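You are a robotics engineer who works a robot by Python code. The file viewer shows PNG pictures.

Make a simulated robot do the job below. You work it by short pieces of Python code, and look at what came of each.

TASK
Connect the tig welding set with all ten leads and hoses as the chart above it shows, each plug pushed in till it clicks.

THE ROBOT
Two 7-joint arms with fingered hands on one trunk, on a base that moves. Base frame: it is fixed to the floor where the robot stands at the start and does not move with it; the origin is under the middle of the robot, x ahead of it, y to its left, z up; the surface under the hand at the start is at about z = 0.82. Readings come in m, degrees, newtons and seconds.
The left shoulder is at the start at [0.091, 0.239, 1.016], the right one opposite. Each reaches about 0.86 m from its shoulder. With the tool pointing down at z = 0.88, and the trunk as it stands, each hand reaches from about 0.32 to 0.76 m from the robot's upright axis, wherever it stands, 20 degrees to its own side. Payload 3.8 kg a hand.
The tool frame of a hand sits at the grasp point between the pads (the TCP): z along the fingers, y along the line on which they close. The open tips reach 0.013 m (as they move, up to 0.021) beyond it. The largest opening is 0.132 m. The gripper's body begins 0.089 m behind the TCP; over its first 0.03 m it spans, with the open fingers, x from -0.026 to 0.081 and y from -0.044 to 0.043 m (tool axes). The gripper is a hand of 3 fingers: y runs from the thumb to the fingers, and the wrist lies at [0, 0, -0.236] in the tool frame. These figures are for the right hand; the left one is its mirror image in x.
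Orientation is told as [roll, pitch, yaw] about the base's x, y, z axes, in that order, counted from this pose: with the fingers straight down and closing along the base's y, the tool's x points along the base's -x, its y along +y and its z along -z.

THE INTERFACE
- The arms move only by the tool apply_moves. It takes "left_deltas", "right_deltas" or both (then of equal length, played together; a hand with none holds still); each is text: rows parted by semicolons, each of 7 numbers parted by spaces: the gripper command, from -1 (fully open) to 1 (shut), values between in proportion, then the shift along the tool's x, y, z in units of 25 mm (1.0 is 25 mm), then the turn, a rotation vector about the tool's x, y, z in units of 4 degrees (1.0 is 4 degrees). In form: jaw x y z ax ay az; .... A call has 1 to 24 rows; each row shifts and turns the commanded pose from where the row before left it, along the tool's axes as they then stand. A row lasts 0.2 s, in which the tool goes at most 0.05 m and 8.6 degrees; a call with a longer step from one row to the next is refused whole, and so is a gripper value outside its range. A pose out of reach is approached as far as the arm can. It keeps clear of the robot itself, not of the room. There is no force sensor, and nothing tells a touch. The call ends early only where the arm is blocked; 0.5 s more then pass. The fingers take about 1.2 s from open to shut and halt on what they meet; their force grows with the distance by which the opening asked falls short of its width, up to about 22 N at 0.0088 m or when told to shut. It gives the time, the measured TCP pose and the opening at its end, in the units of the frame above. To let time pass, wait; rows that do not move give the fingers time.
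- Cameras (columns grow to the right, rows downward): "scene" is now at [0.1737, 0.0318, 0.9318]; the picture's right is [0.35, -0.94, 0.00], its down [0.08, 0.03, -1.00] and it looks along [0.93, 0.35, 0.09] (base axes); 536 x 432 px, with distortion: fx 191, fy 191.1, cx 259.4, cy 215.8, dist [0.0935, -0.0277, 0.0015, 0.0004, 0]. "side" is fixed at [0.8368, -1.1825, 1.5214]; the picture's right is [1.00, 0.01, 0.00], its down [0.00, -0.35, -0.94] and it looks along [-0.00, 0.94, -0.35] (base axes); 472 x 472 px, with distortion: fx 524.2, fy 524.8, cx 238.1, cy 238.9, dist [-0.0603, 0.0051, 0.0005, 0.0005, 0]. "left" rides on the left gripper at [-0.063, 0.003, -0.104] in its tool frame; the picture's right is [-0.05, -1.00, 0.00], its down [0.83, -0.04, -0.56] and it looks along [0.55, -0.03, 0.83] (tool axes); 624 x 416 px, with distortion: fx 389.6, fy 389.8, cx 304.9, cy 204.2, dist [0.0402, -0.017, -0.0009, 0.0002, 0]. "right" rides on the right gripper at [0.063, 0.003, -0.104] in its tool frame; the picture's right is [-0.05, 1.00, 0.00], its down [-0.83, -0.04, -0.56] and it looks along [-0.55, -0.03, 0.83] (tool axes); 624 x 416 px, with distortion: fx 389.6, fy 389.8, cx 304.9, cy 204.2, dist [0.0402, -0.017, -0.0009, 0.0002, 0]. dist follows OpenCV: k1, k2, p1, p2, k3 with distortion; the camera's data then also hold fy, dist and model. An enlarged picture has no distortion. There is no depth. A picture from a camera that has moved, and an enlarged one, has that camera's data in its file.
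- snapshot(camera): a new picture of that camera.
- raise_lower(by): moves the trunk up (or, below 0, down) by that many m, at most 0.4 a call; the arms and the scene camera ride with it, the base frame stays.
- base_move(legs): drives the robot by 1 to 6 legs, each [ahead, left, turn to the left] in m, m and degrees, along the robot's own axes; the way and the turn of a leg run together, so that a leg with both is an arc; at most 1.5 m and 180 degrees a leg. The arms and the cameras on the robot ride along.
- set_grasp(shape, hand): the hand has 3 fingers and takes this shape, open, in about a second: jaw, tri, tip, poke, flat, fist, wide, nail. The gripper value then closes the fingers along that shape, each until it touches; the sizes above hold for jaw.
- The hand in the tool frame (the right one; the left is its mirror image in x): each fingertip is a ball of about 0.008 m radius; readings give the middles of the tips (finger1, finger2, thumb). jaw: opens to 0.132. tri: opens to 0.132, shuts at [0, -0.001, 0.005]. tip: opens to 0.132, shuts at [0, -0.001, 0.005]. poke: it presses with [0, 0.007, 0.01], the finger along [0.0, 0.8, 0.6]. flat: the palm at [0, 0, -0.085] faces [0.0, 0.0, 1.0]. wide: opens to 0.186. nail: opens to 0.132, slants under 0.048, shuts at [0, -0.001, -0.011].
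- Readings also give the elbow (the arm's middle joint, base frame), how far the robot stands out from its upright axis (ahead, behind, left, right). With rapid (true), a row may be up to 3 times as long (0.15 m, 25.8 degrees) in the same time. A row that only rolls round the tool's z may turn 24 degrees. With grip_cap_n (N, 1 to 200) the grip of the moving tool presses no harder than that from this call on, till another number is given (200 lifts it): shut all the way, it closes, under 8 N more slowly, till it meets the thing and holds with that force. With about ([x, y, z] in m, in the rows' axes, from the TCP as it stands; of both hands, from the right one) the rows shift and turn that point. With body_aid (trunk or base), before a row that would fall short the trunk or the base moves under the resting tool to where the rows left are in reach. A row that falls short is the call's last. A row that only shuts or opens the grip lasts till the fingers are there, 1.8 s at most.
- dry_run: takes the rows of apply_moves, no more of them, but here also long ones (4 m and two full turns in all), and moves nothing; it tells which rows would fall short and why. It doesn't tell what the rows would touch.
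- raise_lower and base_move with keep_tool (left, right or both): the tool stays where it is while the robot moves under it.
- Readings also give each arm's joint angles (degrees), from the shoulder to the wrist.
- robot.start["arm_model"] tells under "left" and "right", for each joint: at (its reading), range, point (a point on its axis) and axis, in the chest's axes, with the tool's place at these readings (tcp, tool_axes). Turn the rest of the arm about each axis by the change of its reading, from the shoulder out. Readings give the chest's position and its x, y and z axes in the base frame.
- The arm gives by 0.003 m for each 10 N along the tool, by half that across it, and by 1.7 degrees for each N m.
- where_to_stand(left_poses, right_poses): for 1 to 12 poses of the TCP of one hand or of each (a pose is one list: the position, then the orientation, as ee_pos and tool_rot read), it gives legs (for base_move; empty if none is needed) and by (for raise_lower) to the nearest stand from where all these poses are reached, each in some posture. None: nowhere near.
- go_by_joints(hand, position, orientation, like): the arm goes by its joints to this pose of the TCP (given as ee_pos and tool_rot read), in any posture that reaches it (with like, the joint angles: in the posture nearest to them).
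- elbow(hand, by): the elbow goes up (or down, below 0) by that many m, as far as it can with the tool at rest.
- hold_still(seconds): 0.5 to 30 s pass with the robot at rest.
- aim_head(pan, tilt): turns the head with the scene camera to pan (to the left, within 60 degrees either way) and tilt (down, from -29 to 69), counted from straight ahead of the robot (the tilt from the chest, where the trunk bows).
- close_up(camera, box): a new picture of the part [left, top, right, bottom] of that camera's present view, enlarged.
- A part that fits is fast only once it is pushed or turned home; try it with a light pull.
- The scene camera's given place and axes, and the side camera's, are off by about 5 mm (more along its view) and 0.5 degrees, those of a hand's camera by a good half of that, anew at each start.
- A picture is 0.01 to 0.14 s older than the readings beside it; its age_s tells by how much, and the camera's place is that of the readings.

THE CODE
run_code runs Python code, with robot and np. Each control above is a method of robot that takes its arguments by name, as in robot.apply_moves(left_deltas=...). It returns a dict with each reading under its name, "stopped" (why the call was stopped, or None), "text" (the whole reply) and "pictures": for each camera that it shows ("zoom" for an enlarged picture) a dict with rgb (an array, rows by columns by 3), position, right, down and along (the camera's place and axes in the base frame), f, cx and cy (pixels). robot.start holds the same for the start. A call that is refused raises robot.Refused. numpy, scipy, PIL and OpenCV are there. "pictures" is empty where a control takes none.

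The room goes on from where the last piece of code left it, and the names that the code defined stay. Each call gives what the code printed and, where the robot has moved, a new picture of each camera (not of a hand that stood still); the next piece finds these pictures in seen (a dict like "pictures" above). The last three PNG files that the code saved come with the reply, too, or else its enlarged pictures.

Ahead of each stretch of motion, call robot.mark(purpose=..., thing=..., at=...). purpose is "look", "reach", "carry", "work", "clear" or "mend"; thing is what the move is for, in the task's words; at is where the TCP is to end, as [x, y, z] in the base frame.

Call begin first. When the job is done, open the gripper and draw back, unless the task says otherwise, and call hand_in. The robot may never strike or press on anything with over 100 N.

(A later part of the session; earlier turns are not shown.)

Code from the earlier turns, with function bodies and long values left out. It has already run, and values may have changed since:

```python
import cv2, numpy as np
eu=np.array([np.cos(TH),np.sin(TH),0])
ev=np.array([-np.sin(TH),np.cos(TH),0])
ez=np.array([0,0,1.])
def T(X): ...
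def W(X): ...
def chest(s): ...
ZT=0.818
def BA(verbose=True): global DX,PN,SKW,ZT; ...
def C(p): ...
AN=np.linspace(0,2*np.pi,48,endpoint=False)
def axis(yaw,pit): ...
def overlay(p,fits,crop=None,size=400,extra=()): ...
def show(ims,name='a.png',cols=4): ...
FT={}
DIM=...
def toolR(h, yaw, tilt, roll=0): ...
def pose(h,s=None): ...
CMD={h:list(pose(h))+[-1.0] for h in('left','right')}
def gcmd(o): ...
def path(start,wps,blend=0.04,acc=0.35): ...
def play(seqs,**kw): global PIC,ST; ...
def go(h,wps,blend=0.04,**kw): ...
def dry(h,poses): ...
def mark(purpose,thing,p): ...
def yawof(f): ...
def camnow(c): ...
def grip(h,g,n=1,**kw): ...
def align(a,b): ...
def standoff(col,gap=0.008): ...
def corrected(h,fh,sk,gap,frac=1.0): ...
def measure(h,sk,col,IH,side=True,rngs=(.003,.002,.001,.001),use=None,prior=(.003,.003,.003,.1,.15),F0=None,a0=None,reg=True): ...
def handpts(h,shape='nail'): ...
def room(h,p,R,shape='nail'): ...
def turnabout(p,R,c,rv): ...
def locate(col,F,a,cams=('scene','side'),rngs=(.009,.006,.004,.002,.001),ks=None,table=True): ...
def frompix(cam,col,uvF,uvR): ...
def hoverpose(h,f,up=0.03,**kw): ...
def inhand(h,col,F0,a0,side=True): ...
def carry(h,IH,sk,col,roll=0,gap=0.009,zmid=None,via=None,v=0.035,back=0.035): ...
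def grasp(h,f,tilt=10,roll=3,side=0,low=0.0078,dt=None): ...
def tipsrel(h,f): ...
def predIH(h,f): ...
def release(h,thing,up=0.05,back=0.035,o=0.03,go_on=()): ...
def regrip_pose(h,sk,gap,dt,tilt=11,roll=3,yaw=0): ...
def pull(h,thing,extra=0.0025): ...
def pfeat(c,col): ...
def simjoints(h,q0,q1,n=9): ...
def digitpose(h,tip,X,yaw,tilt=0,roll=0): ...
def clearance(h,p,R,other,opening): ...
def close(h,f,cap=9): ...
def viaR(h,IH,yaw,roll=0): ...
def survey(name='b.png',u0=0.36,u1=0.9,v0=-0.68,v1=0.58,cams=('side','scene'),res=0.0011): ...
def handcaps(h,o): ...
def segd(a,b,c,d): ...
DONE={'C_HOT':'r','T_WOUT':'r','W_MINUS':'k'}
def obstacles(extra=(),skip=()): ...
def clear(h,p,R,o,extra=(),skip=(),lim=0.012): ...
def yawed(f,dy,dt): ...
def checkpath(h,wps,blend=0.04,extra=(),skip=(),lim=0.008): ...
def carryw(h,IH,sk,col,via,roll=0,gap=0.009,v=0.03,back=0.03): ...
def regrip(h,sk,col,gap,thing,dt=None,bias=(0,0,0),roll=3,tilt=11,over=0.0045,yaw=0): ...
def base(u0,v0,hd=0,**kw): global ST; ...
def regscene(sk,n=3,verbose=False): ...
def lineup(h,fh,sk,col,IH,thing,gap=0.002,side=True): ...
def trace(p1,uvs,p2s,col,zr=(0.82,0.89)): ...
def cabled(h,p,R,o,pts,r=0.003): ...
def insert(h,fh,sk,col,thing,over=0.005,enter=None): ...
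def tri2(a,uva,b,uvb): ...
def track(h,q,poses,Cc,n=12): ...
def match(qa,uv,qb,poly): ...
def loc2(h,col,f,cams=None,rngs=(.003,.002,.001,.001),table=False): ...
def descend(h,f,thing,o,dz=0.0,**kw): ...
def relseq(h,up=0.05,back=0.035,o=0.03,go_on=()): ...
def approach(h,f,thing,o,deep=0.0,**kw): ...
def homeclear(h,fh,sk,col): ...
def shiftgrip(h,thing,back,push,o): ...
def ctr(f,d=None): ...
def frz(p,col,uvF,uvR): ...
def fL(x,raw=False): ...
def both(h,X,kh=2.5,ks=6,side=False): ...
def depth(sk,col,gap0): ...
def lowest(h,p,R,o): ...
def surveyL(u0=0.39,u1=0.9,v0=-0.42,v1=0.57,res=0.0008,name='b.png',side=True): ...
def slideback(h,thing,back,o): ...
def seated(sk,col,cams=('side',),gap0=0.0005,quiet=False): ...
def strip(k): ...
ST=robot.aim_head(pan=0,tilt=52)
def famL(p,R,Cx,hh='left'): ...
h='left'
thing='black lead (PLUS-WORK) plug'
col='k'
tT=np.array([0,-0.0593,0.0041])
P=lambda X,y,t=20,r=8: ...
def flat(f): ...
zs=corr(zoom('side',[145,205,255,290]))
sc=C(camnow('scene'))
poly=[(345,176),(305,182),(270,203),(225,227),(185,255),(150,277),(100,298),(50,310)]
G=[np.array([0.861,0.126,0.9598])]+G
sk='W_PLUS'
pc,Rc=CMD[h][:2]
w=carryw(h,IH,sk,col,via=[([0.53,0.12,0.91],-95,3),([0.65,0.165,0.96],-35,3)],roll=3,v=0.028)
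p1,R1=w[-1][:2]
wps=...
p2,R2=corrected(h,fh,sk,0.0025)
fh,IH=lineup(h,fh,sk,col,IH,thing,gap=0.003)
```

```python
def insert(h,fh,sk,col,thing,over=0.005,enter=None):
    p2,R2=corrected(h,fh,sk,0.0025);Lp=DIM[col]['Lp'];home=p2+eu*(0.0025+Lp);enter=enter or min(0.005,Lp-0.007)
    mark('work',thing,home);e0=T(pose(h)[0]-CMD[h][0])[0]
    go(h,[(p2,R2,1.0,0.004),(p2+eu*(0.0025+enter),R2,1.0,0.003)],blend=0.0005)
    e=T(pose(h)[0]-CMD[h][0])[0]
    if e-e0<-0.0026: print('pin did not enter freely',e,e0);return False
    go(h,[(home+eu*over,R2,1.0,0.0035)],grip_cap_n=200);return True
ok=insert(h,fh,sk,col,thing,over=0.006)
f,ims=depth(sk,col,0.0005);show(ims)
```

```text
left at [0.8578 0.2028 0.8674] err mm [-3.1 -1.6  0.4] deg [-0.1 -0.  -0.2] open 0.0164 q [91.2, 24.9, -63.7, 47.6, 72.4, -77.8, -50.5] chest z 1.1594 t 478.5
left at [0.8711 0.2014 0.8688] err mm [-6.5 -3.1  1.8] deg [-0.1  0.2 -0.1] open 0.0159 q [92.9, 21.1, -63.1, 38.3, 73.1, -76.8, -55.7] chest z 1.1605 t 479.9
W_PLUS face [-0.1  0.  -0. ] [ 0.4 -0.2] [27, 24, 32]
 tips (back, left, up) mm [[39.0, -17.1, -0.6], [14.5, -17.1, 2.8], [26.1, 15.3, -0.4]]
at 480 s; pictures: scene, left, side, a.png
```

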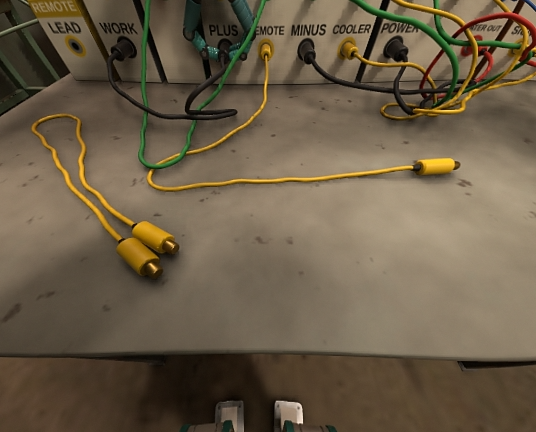

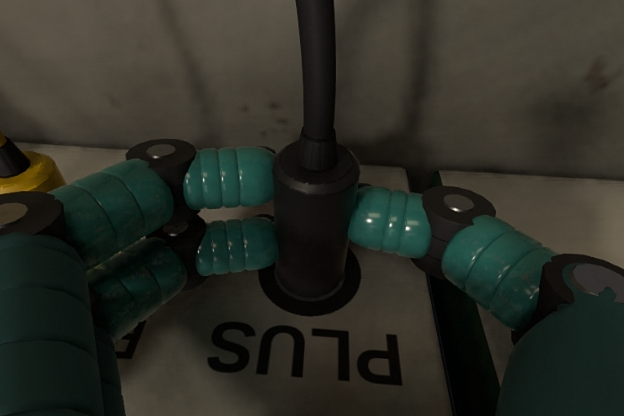

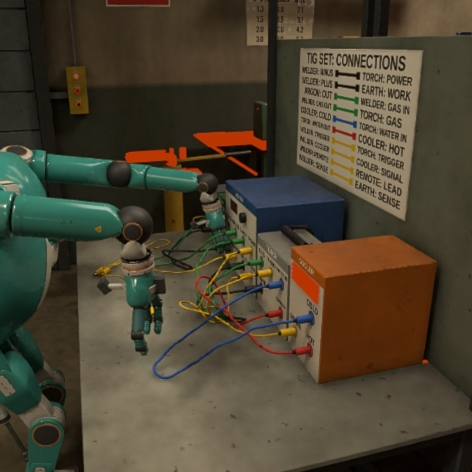

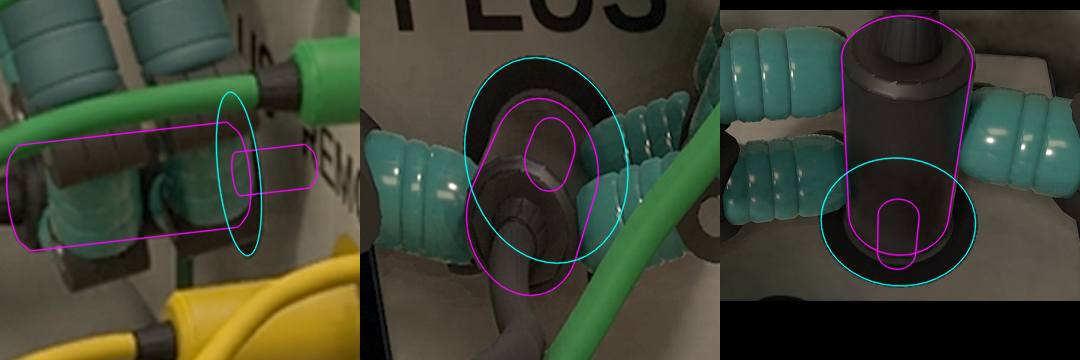

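```python
pull(h,thing,extra=0.0018)
f,ims=depth(sk,col,0.0005)
regscene('W_PLUS')
FT['YBa'],i_=locate('y',FT['YBa']['F'],FT['YBa']['a'],cams=('scene','side'),rngs=(.006,.004,.002,.001,.001));show(ims+i_,cols=5)
```

```text
left at [0.8703 0.2037 0.8686] err mm [ 2.  -0.8  1.6] deg [-0.1 -0.2 -0.1] open 0.0151 q [92.2, 22.9, -63.2, 42.5, 72.3, -77.1, -53.4] chest z 1.1593 t 480.8
W_PLUS face [-0.5  0.   0. ] [ 0.1 -1.3] [29, 19, 33]
 tips (back, left, up) mm [[39.4, -15.1, -1.7], [15.6, -15.8, 2.3], [26.7, 17.4, -1.2]]
y face [ 0.5931 -0.1026  0.8293] yaw -86.3 pitch 0.3 [94, 15]
at 481 s; pictures: scene, side, a.png
```

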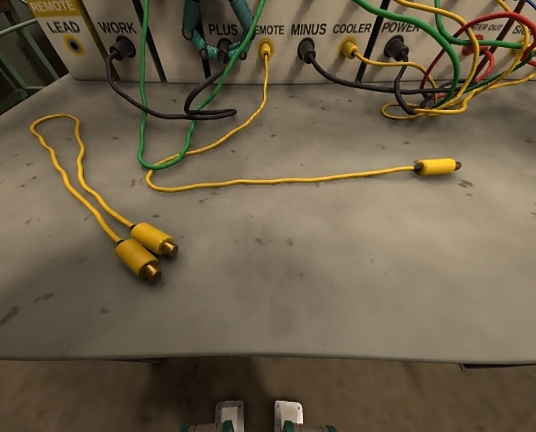

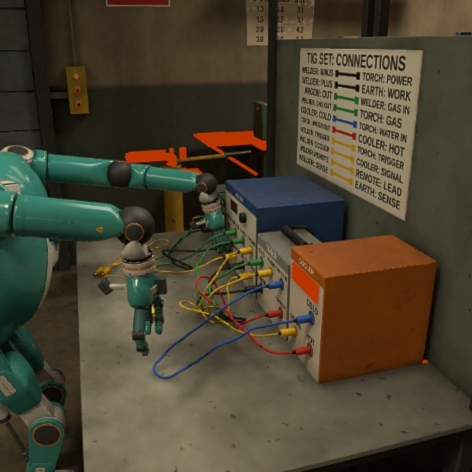

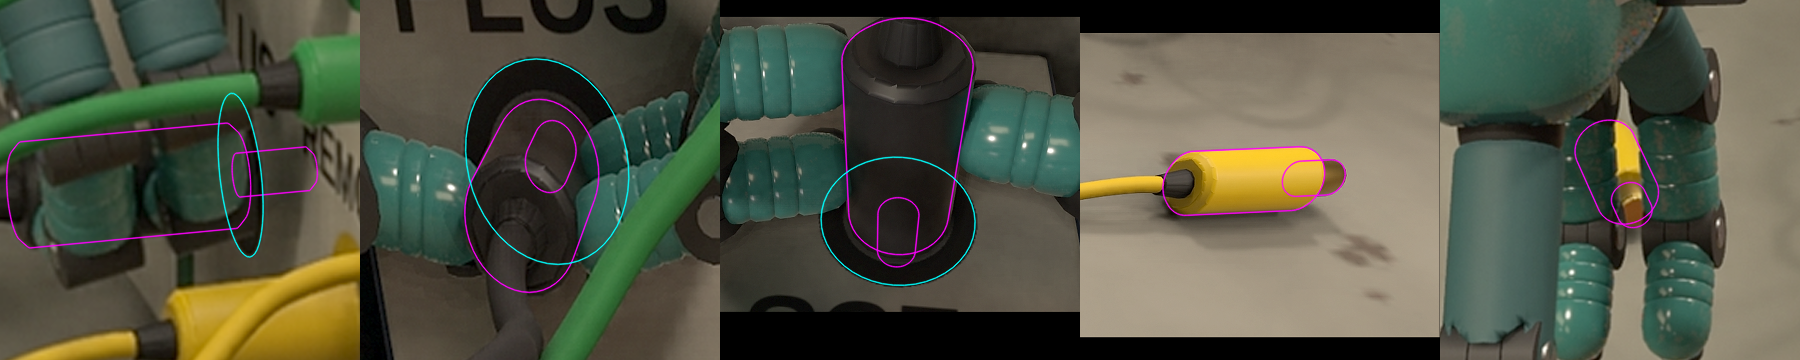

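```python
DONE[sk]=col
f=flat(FT['YBa']);o=0.028;pG,RG=grasp(h,f,tilt=9,roll=3,dt=0.0215)
pc,Rc=CMD[h][:2]
go_on=[(W([0.745,0.19,0.995]),toolR(h,-25,12,3),gcmd(0.03),0.04),(W([0.625,0.03,0.95]),toolR(h,-70,10,3),gcmd(o),0.045),(pG+ez*0.036,RG,gcmd(o),0.03)]
seq=relseq(h,up=0.07,back=0.012,o=0.031,go_on=go_on)
print([cabled(h,p_,R_,0.031,G)[0] for p_,R_,g_ in seq[:14]])
worst={}
for p_,R_,g_ in seq:
    for k,v in clear(h,p_,R_,0.031,skip=('W_PLUS',),lim=0.012).items(): worst[k]=min(worst.get(k,(9e9,'')),v)
print(worst,len(seq))
n1=9
mark('clear',thing,seq[n1-1][0])
thingB='yellow lead (REMOTE-LEAD) plug'
mark('reach',thingB,pG);play({h:seq});thing=thingB
fs,ims,ps=seated('W_PLUS','k',cams=('side','scene'))
f,i_=locate('y',f['F'],f['a'],cams=(h,'scene'),rngs=(.004,.002,.001,.001));tipsrel(h,f);show(ims+i_+[strip('W_PLUS')[:, ::2]],cols=5)
```

```text
[29.4, 29.4, 22.3, 14.6, 19.1, 23.5, 42.7, 68.6, 86.4, 80.8, 81.5, 95.1, 114.2, 133.5]
{'panel': (7.3, 'f_dist')} 20
left at [ 0.5896 -0.0832  0.8543] err mm [-1.4 -0.2  1.1] deg [ 0.1  0.2 -0.3] open 0.0294 q [95.6, 0.2, -71.1, 65.8, 79.3, -80.5, -93.2] chest z 1.1593 t 485.2
W_PLUS face [-0.1  0.1  0.3] [-0.3 -0.9] [58, 19]
y face [ 0.5929 -0.103   0.8294] yaw -86.0 pitch 0.1 [74, 78]
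 tips (back, left, up) mm [[33.3, -23.8, 34.8], [10.2, -23.3, 39.0], [21.5, 22.8, 35.5]]
at 485 s; pictures: scene, left, side, a.png
```

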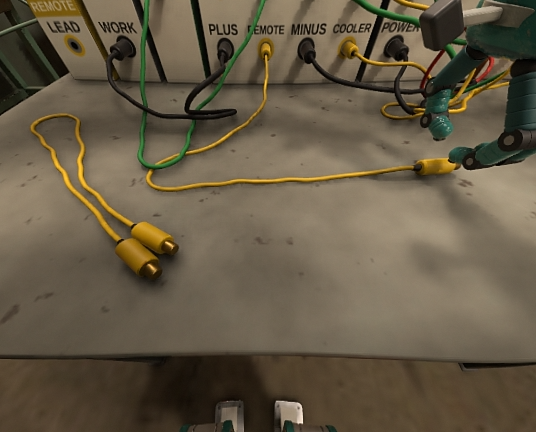

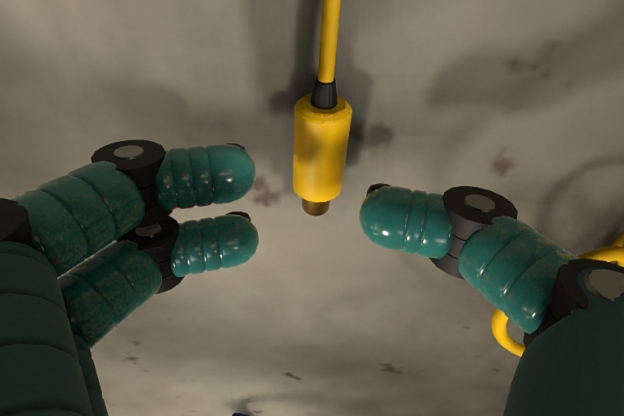

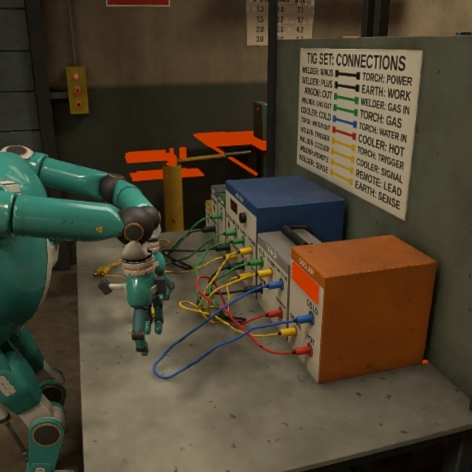

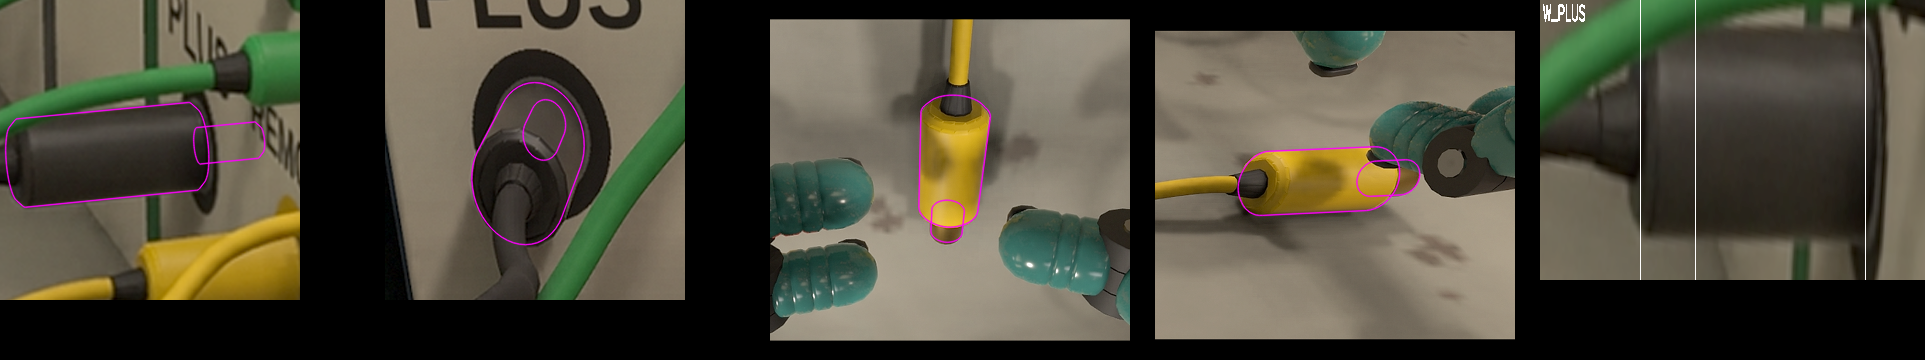

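```python
f2=flat(f);col='y'
p,R=descend(h,f2,thing,0.028,dz=-0.0005,tilt=8,roll=3,dt=0.0213)
grip(h,1.0,n=3,grip_cap_n=12)
fh,IH=inhand(h,'y',f2['F'],f2['a'],False)
```

```text
left at [ 0.5898 -0.0829  0.8178] err mm [-1.8  0.4  2. ] deg [-0.3 -0.1 -0.4] open 0.0295 q [92.8, -2.0, -73.4, 62.1, 77.2, -78.1, -94.7] chest z 1.1594 t 486.4
 tips (back, left, up) mm [[33.5, -23.7, -1.3], [10.3, -23.1, 2.7], [21.3, 22.4, -0.7]]
left at [ 0.5879 -0.0841  0.818 ] err mm [-3.7 -0.8  2.2] deg [-0.3  0.1 -0.4] open 0.0161 q [92.8, -2.1, -73.4, 62.1, 77.2, -78.1, -94.7] chest z 1.1592 t 487.5
in tool [ 0.0199 -0.0025 -0.0089] [ 0.9884 -0.022   0.15  ] [-85.2  -0.4] [60, 57]
 tips (back, left, up) mm [[32.7, -16.4, -1.0], [8.3, -16.8, 1.2], [19.9, 17.2, -0.3]]
at 487 s; pictures: scene, left, side, a.png
```

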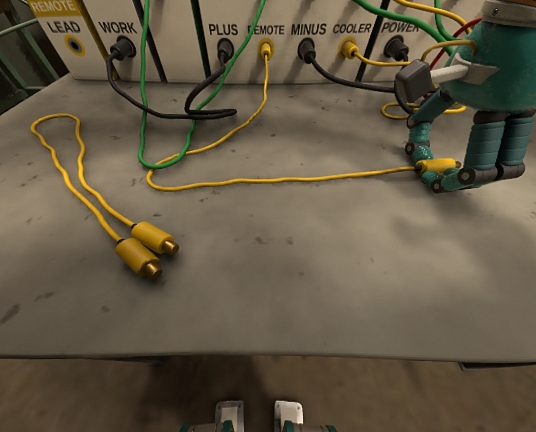

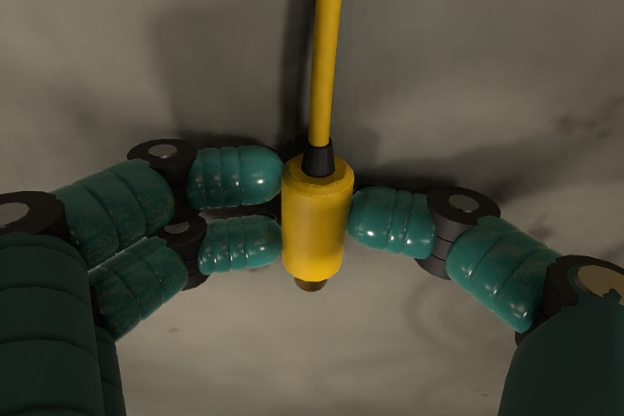

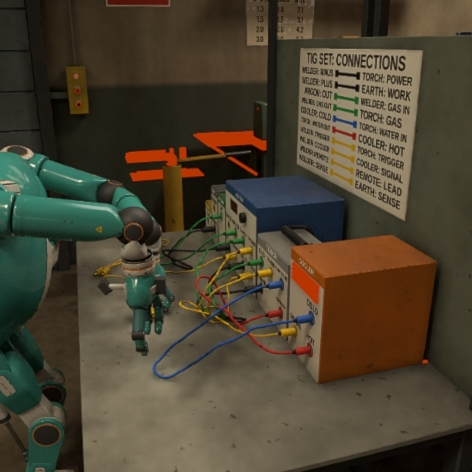

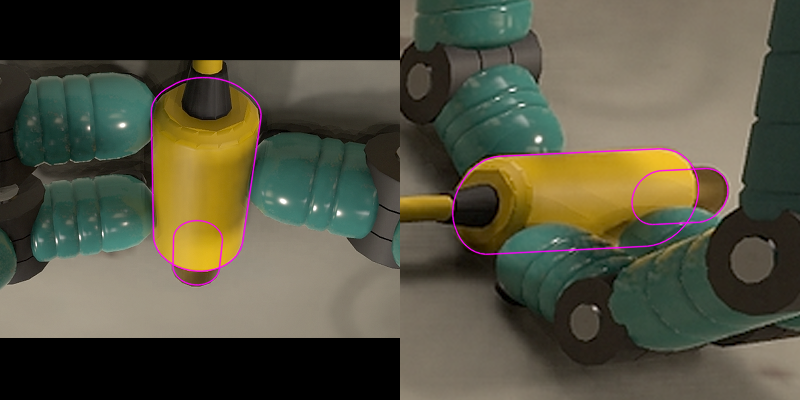

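```python
sk='R_LEAD';pc,Rc=CMD[h][:2]
IH=(np.array([0.0205,-0.002,-0.008]),np.array([0.985,-0.022,0.17]))
w=carryw(h,IH,sk,col,via=[([0.635,-0.03,0.95],-78,3),([0.715,0.17,1.03],-45,3),([0.76,0.43,1.0],-8,3)],roll=3,v=0.034)
p1,R1=w[-1][:2]
wps=[(pc+ez*0.004,Rc,1.0,0.003),(pc+ez*0.03,Rc,1.0,0.012)]+w[:3]+[(p1+W([-0.028,0.0,0.02]),R1,1.0,0.028),(p1,R1,1.0,0.012)]
checkpath(h,wps,blend=0.06)
print([cabled(h,p_,R_,0.018,G)[0] for p_,R_,g_ in path(CMD[h],wps,0.06)[10:]])
for t in track(h,ST['left_joint angles'],[tuple(CMD[h][:2])]+[(w_[0],w_[1]) for w_ in wps]+[(p1+eu*0.026,R1)],chest(ST)): print(t)
mark('carry',thing,p1);go(h,wps,blend=0.06)
fh,IH,pcs=measure(h,sk,col,IH);tipsrel(h,fh)
```

```text
path clearance {}
[113.5, 102.8, 102.4, 110.9, 124.1, 129.5, 135.1, 144.3, 154.9, 170.1, 188.9, 206.3, 214.7, 219.3, 222.2, 227.5, 235.2, 240.1, 242.1, 243.7, 245.6]
(array([101.,  -1., -84.,  61.,  90., -70., -94.]), np.float64(0.1), array([0.54, 0.24, 1.12]))
(array([103.,   1., -83.,  64.,  92., -72., -93.]), np.float64(0.1), array([0.54, 0.24, 1.13]))
(array([111.,  15., -79.,  74.,  99., -76., -89.]), np.float64(0.0), array([0.56, 0.3 , 1.2 ]))
(array([113.,  47., -81.,  89., 105., -78., -71.]), np.float64(0.0), array([0.55, 0.47, 1.26]))
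(array([102.,  74., -82.,  89., 101., -77., -62.]), np.float64(0.0), array([0.47, 0.6 , 1.24]))
(array([ 86.,  62., -73.,  63.,  93., -72., -72.]), np.float64(0.0), array([0.5 , 0.58, 1.16]))
(array([ 85.,  54., -69.,  49.,  90., -73., -79.]), np.float64(0.0), array([0.52, 0.54, 1.14]))
(array([ 88.,  45., -66.,  30.,  88., -75., -89.]), np.float64(0.1), array([0.55, 0.5 , 1.13]))
left at [0.8574 0.497  0.8677] err mm [-0.2 -0.9 -0.5] deg [-0.  -0.3 -0.3] open 0.014 q [80.2, 52.1, -55.9, 48.6, 80.2, -77.9, -80.0] chest z 1.1601 t 494.7
 left shift [-0.1  0.7 -0.1] n106 r[16.81 11.71]; side shift [-0.2  0.1  0.2] n73 r[16.33 10.44];
tip-socket [-8.3  0.3  2.3] face [-18.7  -0.    1.8] yaw,pitch [1.5 2.8] [55, 38, 16] sd [0.2 0.2 0.1] [0.4 0.4]
in tool [ 0.0218 -0.0029 -0.0101] [ 0.991  -0.0506  0.1239] was [ 0.0205 -0.002  -0.008 ] [ 0.985 -0.022  0.17 ]
 tips (back, left, up) mm [[34.6, -15.3, -1.8], [10.5, -15.6, 0.1], [21.2, 15.5, -0.6]]
at 495 s; pictures: scene, left, side, a.png
```

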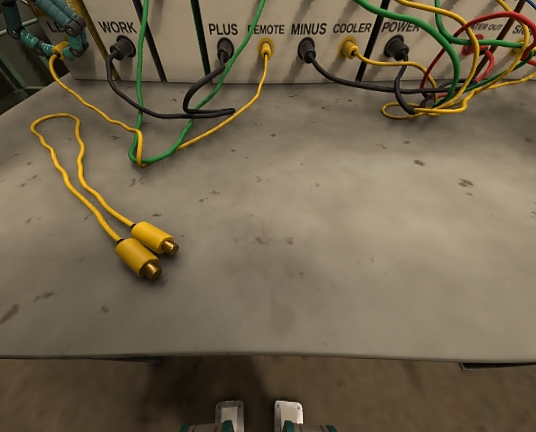

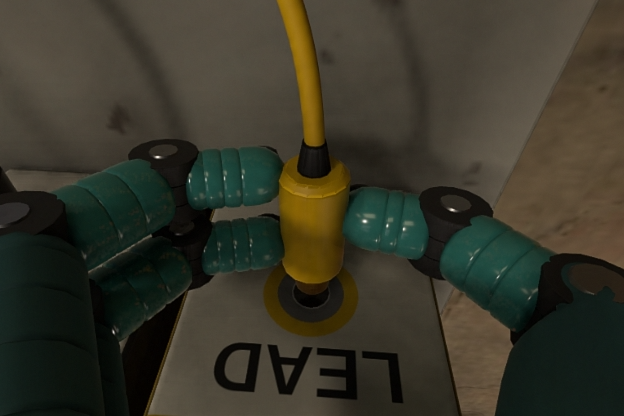

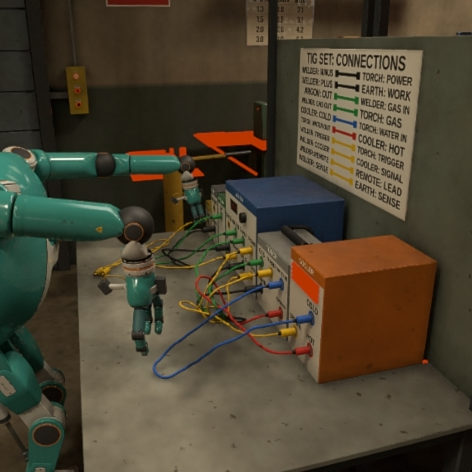

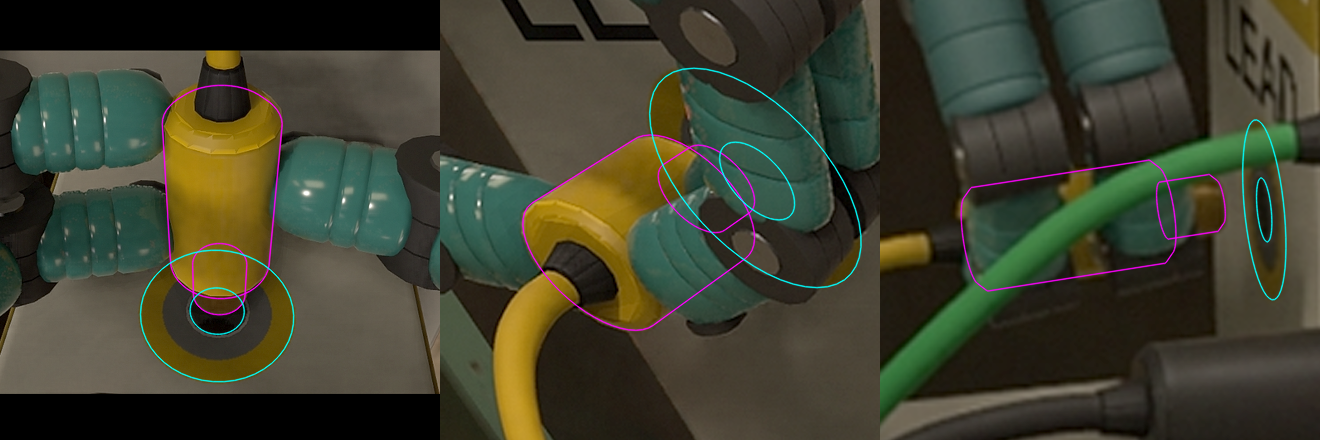

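```python
fh2,IH2,pcs=measure(h,sk,col,IH,rngs=(.0015,.001,.001,.0007),F0=fh['F']-eu*0.0005-ez*0.0005,a0=eu)
ex=[SKW[sk]+r*(np.cos(AN)[:,None]*ev+np.sin(AN)[:,None]*ez) for r in(0.0165,DIM[col]['rp']+0.0006)]
show([overlay(q,[fh2],size=620,crop=0.032,extra=ex) for q in pcs]+[overlay(q,[],size=620,crop=0.032) if False else overlay(q,[fh],size=620,crop=0.032) for q in pcs],cols=3)
```

```text
left shift [-0.1  0.7 -0.1] n106 r[16.81 11.71]; side shift [-0.   0.1  0.3] n67 r[16.24 10.44];
tip-socket [-8.2  0.3  2.3] face [-18.6  -0.    1.8] yaw,pitch [1.5 2.8] [54, 36, 16] sd [0.2 0.2 0.1] [0.4 0.4]
in tool [ 0.0219 -0.0029 -0.0101] [ 0.991  -0.0507  0.1243] was [ 0.0218 -0.0029 -0.0101] [ 0.991  -0.0506  0.1239]
at 495 s; pictures: a.png
```

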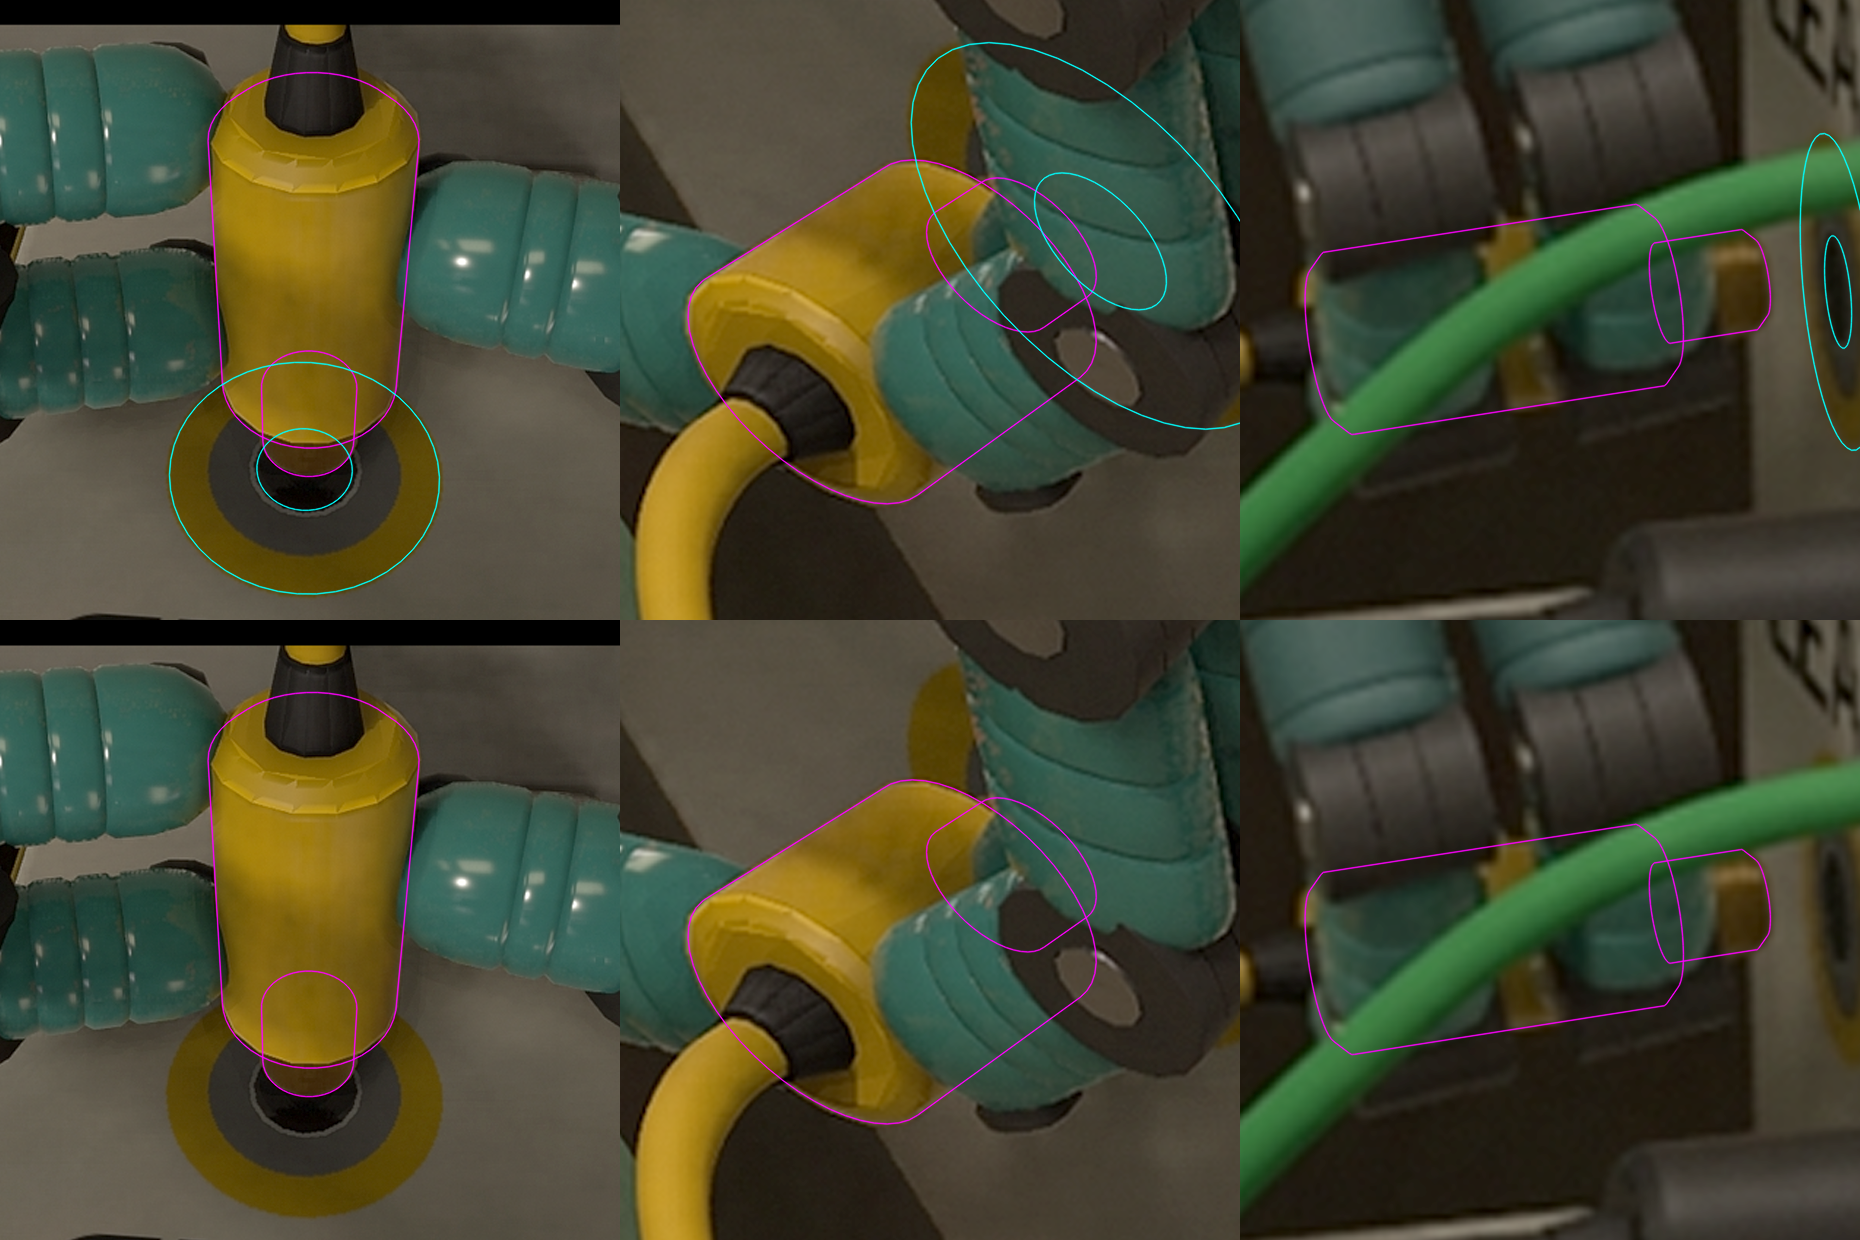

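```python
fh=dict(fh2);fh['F']=fh2['F']-ez*0.0003-eu*0.0003;fh['a']=axis(np.radians(1.5),np.radians(2.0))
homeclear(h,fh,sk,col)
p2,R2=corrected(h,fh,sk,0.0025);dry(h,[(p2,R2),(p2+eu*0.021,R2)])
print(track(h,ST['left_joint angles'],[tuple(CMD[h][:2]),(p2,R2),(p2+eu*0.021,R2)],chest(ST)))
fh,IH=lineup(h,fh,sk,col,IH2,thing,gap=0.003)
```

```text
{'panel': (1.2, 'f_dist')}
every row is in reach
left fingertips at the last pose, as now bent (base frame): [[0.689, 0.718, 0.879], [0.712, 0.725, 0.881], [0.693, 0.751, 0.88]]
[(array([ 86.,  50., -69.,  40.,  91., -76., -85.]), np.float64(0.0), array([0.53, 0.52, 1.13])), (array([ 91.,  38., -64.,  14.,  87., -77., -99.]), np.float64(0.3), array([0.56, 0.45, 1.13]))]
left at [0.8604 0.4974 0.8683] err mm [-2.1 -1.   0.8] deg [-0.1  0.1 -0.1] open 0.014 q [82.7, 48.4, -56.3, 40.1, 80.8, -79.9, -85.6] chest z 1.1601 t 496.3
 left shift [ 0.   0.4 -0. ] n106 r[16.66 11.59]; side shift [-0.3  0.2  0.4] n61 r[16.3  10.65];
tip-socket [-3.3  0.3  0. ] face [-13.7   0.2  -0. ] yaw,pitch [0.6 0.4] [53, 40, 17] sd [0.2 0.2 0.1] [0.5 0.3]
in tool [ 0.0229 -0.0032 -0.0084] [ 0.9906 -0.0589  0.1232] was [ 0.0219 -0.0029 -0.0101] [ 0.991  -0.0507  0.1243]
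 tips (back, left, up) mm [[36.0, -15.2, -0.3], [11.9, -15.7, 1.6], [22.3, 15.5, 1.0]]
at 496 s; pictures: scene, left, side, a.png
```

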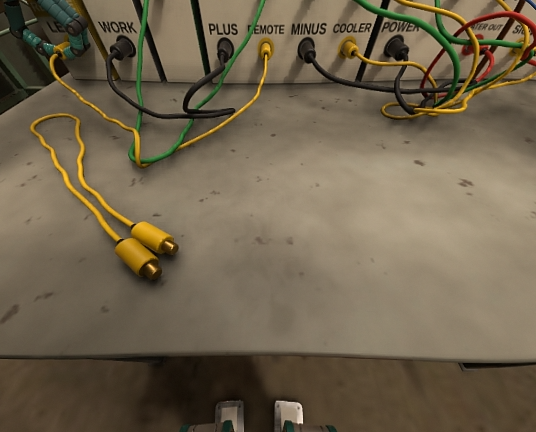

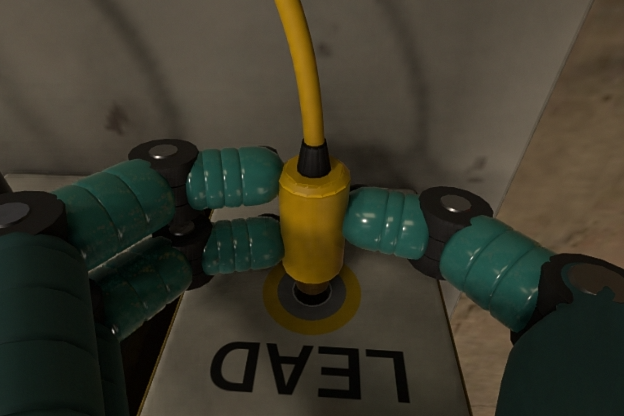

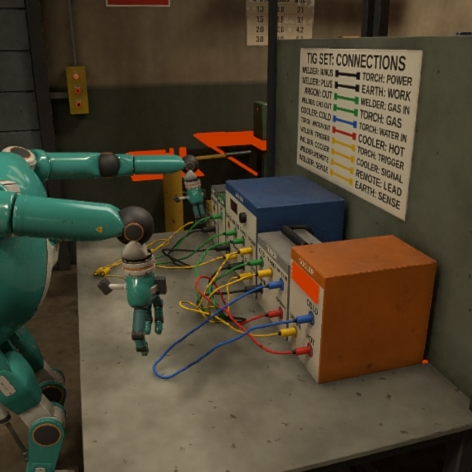

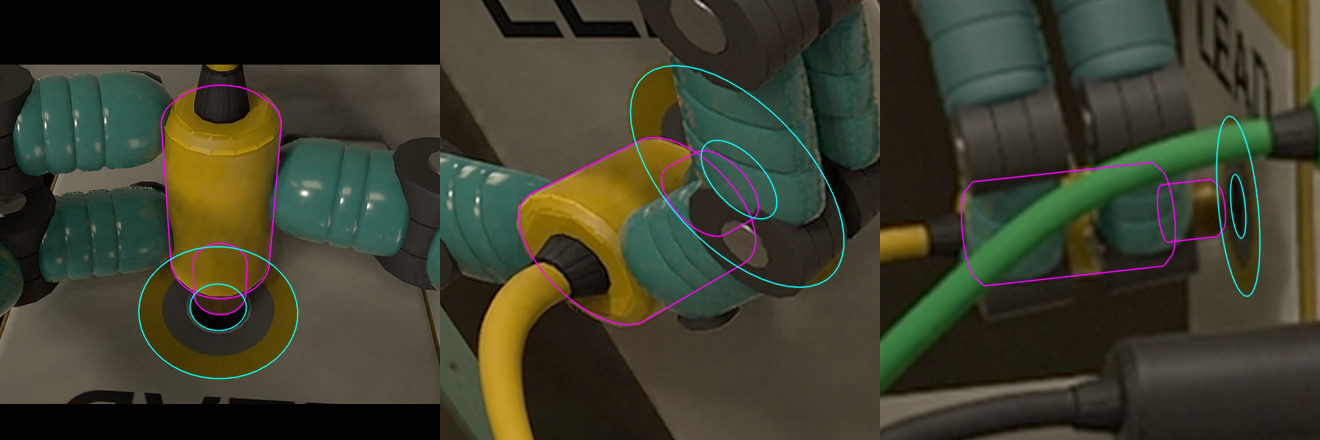

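```python
ok=insert(h,fh,sk,col,thing,over=0.005)
f,ims=depth(sk,col,0.0005);show(ims)
```

```text
left at [0.8665 0.4964 0.8686] err mm [-2.7 -2.1  0.9] deg [-0.2  0.1  0.1] open 0.014 q [84.5, 45.7, -56.5, 33.9, 80.8, -80.3, -89.2] chest z 1.1601 t 497.3
left at [0.8763 0.4985 0.868 ] err mm [-4.8  0.   0.3] deg [-0.1  0.3  0.1] open 0.0132 q [89.2, 38.3, -56.6, 16.3, 80.5, -79.3, -98.2] chest z 1.1576 t 498.5
R_LEAD face [0.5 0.  0. ] [-0.6 -0. ] [1, 36, 46]
 tips (back, left, up) mm [[33.9, -14.6, -0.7], [9.8, -14.8, 1.1], [20.7, 16.2, 0.5]]
at 498 s; pictures: scene, left, side, a.png
```

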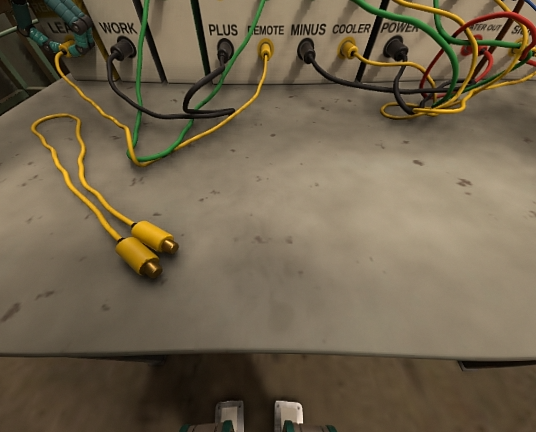

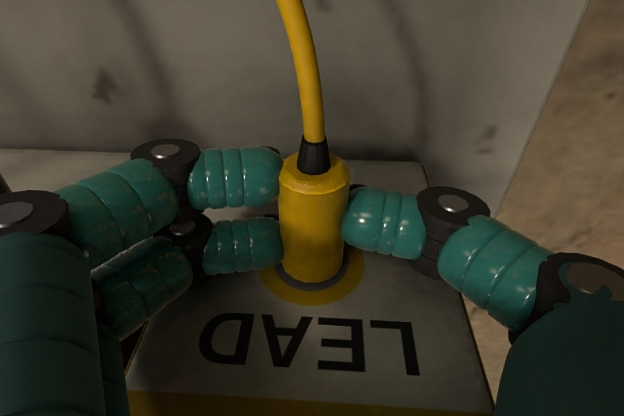

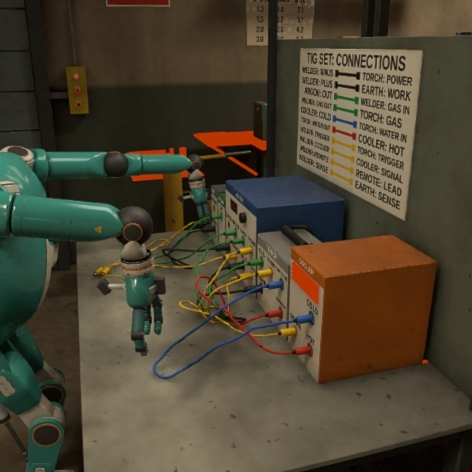

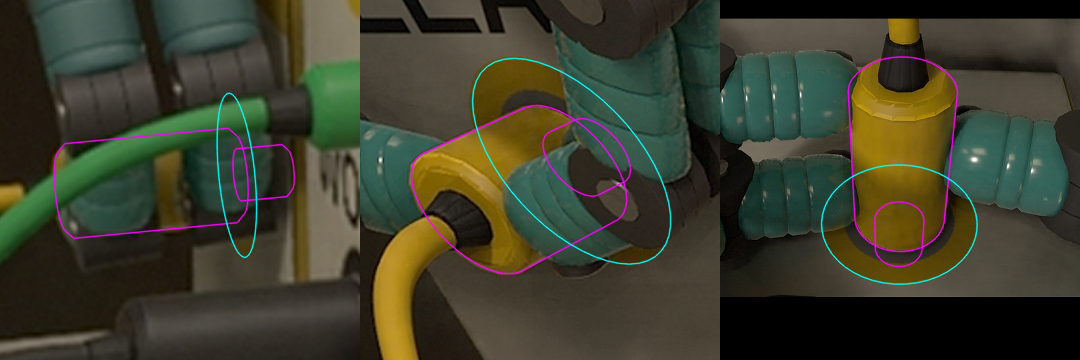

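```python
pull(h,thing,extra=0.0018)
f,ims=depth(sk,col,0.0005)
regscene('W_PLUS');out=[]
for k in('YAa','YAb'):
    FT[k],i_=locate('y',FT[k]['F'],FT[k]['a'],cams=('scene','side'),rngs=(.003,.002,.001,.001));out+=i_
show(ims+out)
surveyL(0.39,0.8,0.0,0.55,0.0006,'b.png',side=False)
```

```text
left at [0.8757 0.4969 0.8689] err mm [ 2.1 -1.5  1.2] deg [-0.2  0.   0.1] open 0.0125 q [86.2, 43.1, -56.3, 28.0, 80.3, -79.8, -92.1] chest z 1.1588 t 499.2
R_LEAD face [0.9 0.  0. ] [-0.1 -0.3] [1, 38, 45]
 tips (back, left, up) mm [[35.1, -15.9, -0.1], [11.2, -14.7, 2.6], [21.9, 14.4, 0.3]]
y face [0.4768 0.2223 0.8289] yaw -119.4 pitch -0.1 [71, 24]
y face [0.4551 0.23   0.8291] yaw -126.7 pitch -0.4 [71, 48]
at 499 s; pictures: scene, side, a.png, b.png
```

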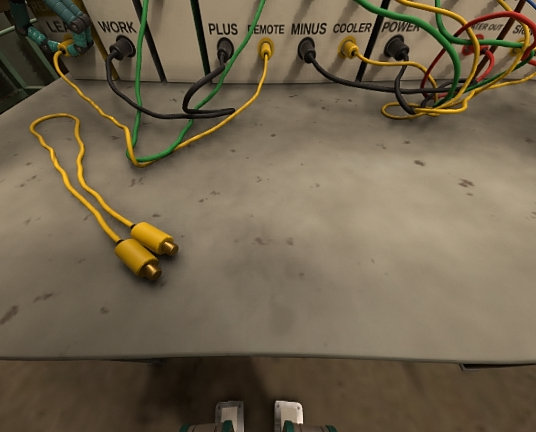

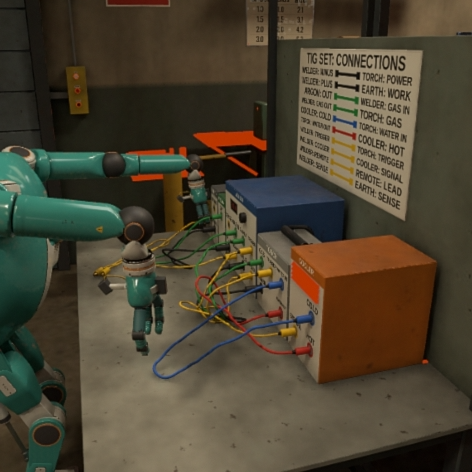

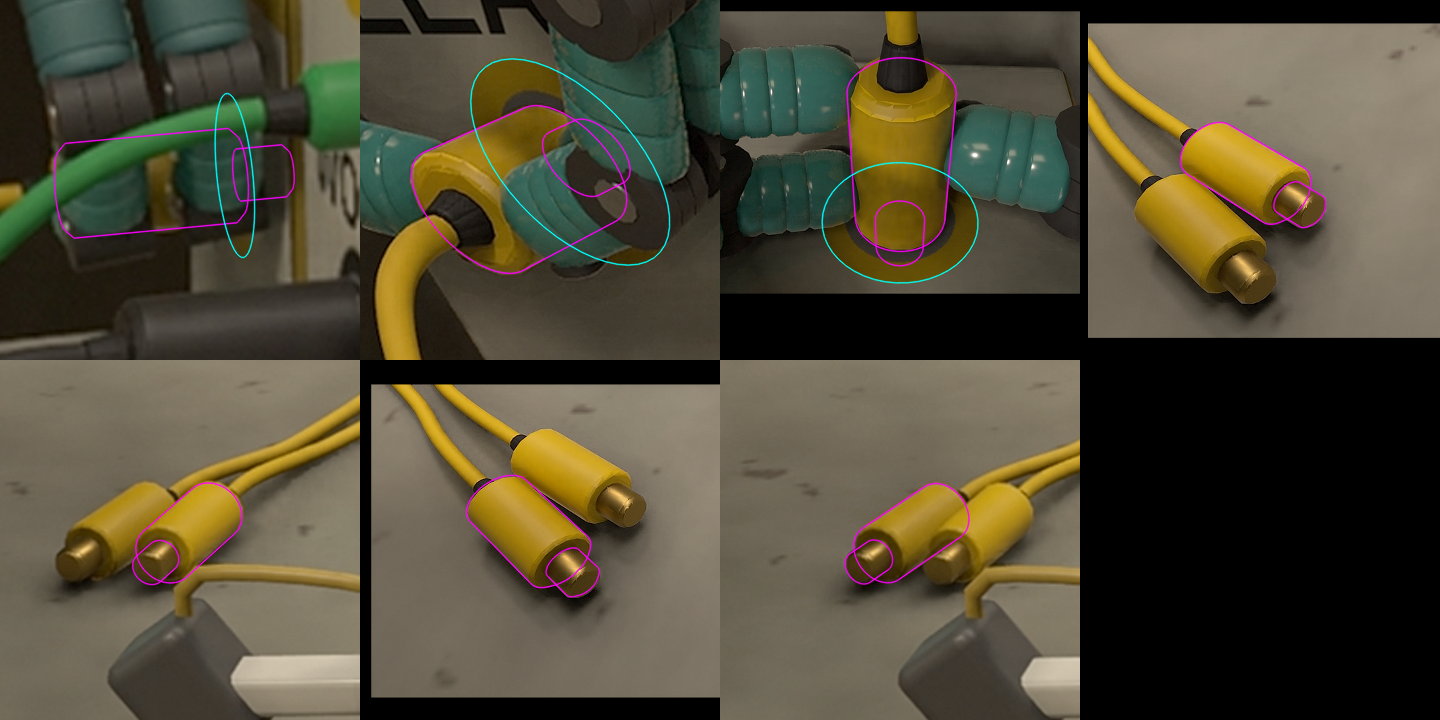

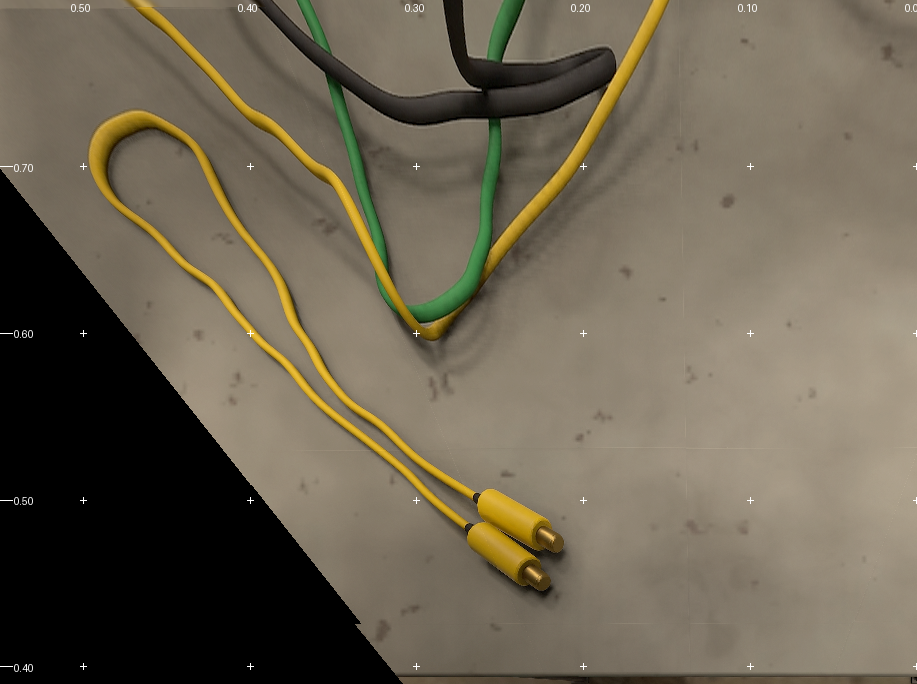

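```python
DONE[sk]=col
aY=np.array([np.cos(np.radians(-123)),np.sin(np.radians(-123))]);lY=np.array([-aY[1],aY[0]]);OY=T(FT['YAa']['F'])[:2]
AL=lambda a,l,z=0.0105:[*(OY+aY*a*1e-3+lY*l*1e-3),ZT+z]
d_=T(FT['YAb']['F'])[:2]-OY;print(d_@aY,d_@lY)
g=gcmd(0.1)
pD,RD=digitpose(h,tT,AL(14.5,-10.5),-138,16,11)
pe=W([0.79,0.49,0.95]);seq=relseq(h,up=0.05,back=0.02,o=0.029,go_on=[(pe,toolR(h,-12,10,3),gcmd(0.04),0.04)])
mark('clear',thing,pe);play({h:seq})
thing='yellow lead (SENSE-SENSE) plug'
wps=[(W([0.62,0.38,0.985]),toolR(h,-75,14,6),gcmd(0.075),0.045),(pD+ez*0.075+eu*0.02,toolR(h,-132,16,10),g,0.04),(pD+ez*0.024,RD,g,0.02)]
dry(h,[(w[0],w[1]) for w in wps]+[(pD,RD),digitpose(h,tT,AL(6,-22),-138,16,11),digitpose(h,tT,AL(-28,56),-110,12,11)])
mark('reach',thing,pD);go(h,wps,blend=0.06)
pp,RR=pose(h);print(ST['left_fingertips'],[T(pp+RR@t) for t in ST['left_fingertips']],AL(14.5,-10.5))
fs,ims,ps=seated('R_LEAD','y',cams=('side','scene'));show(ims+[strip('R_LEAD')])
```

```text
0.005383901860893997 -0.022460671261651955
left at [0.7881 0.4892 0.9505] err mm [-1.9 -0.8  0.5] deg [ 0.2 -0.2 -0.2] open 0.0385 q [78.6, 68.3, -52.7, 77.2, 86.5, -85.4, -76.6] chest z 1.1593 t 501.3
every row is in reach
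left fingertips at the last pose, as now bent (base frame): [[0.368, 0.383, 0.86], [0.368, 0.359, 0.864], [0.424, 0.368, 0.852]]
left at [0.4203 0.2605 0.8698] err mm [-2.2  1.2  0.6] deg [-0.2  0.3 -0.3] open 0.0984 q [68.5, 54.6, -61.5, 136.9, 92.4, -92.3, -132.2] chest z 1.1593 t 505.7
[[-0.0119, 0.0571, 0.0065], [0.0125, 0.0577, 0.006], [-0.0006, -0.059, 0.0039]] [array([0.389 , 0.3101, 0.8713]), array([0.3721, 0.294 , 0.8787]), array([0.4579, 0.2174, 0.8547])] [np.float64(0.46013371356251476), np.float64(0.21586540455052694), np.float64(0.8300174202325271)]
R_LEAD face [0.5 0.  0.2] [0.6 0.3] [8, 53]
at 506 s; pictures: scene, left, side
```

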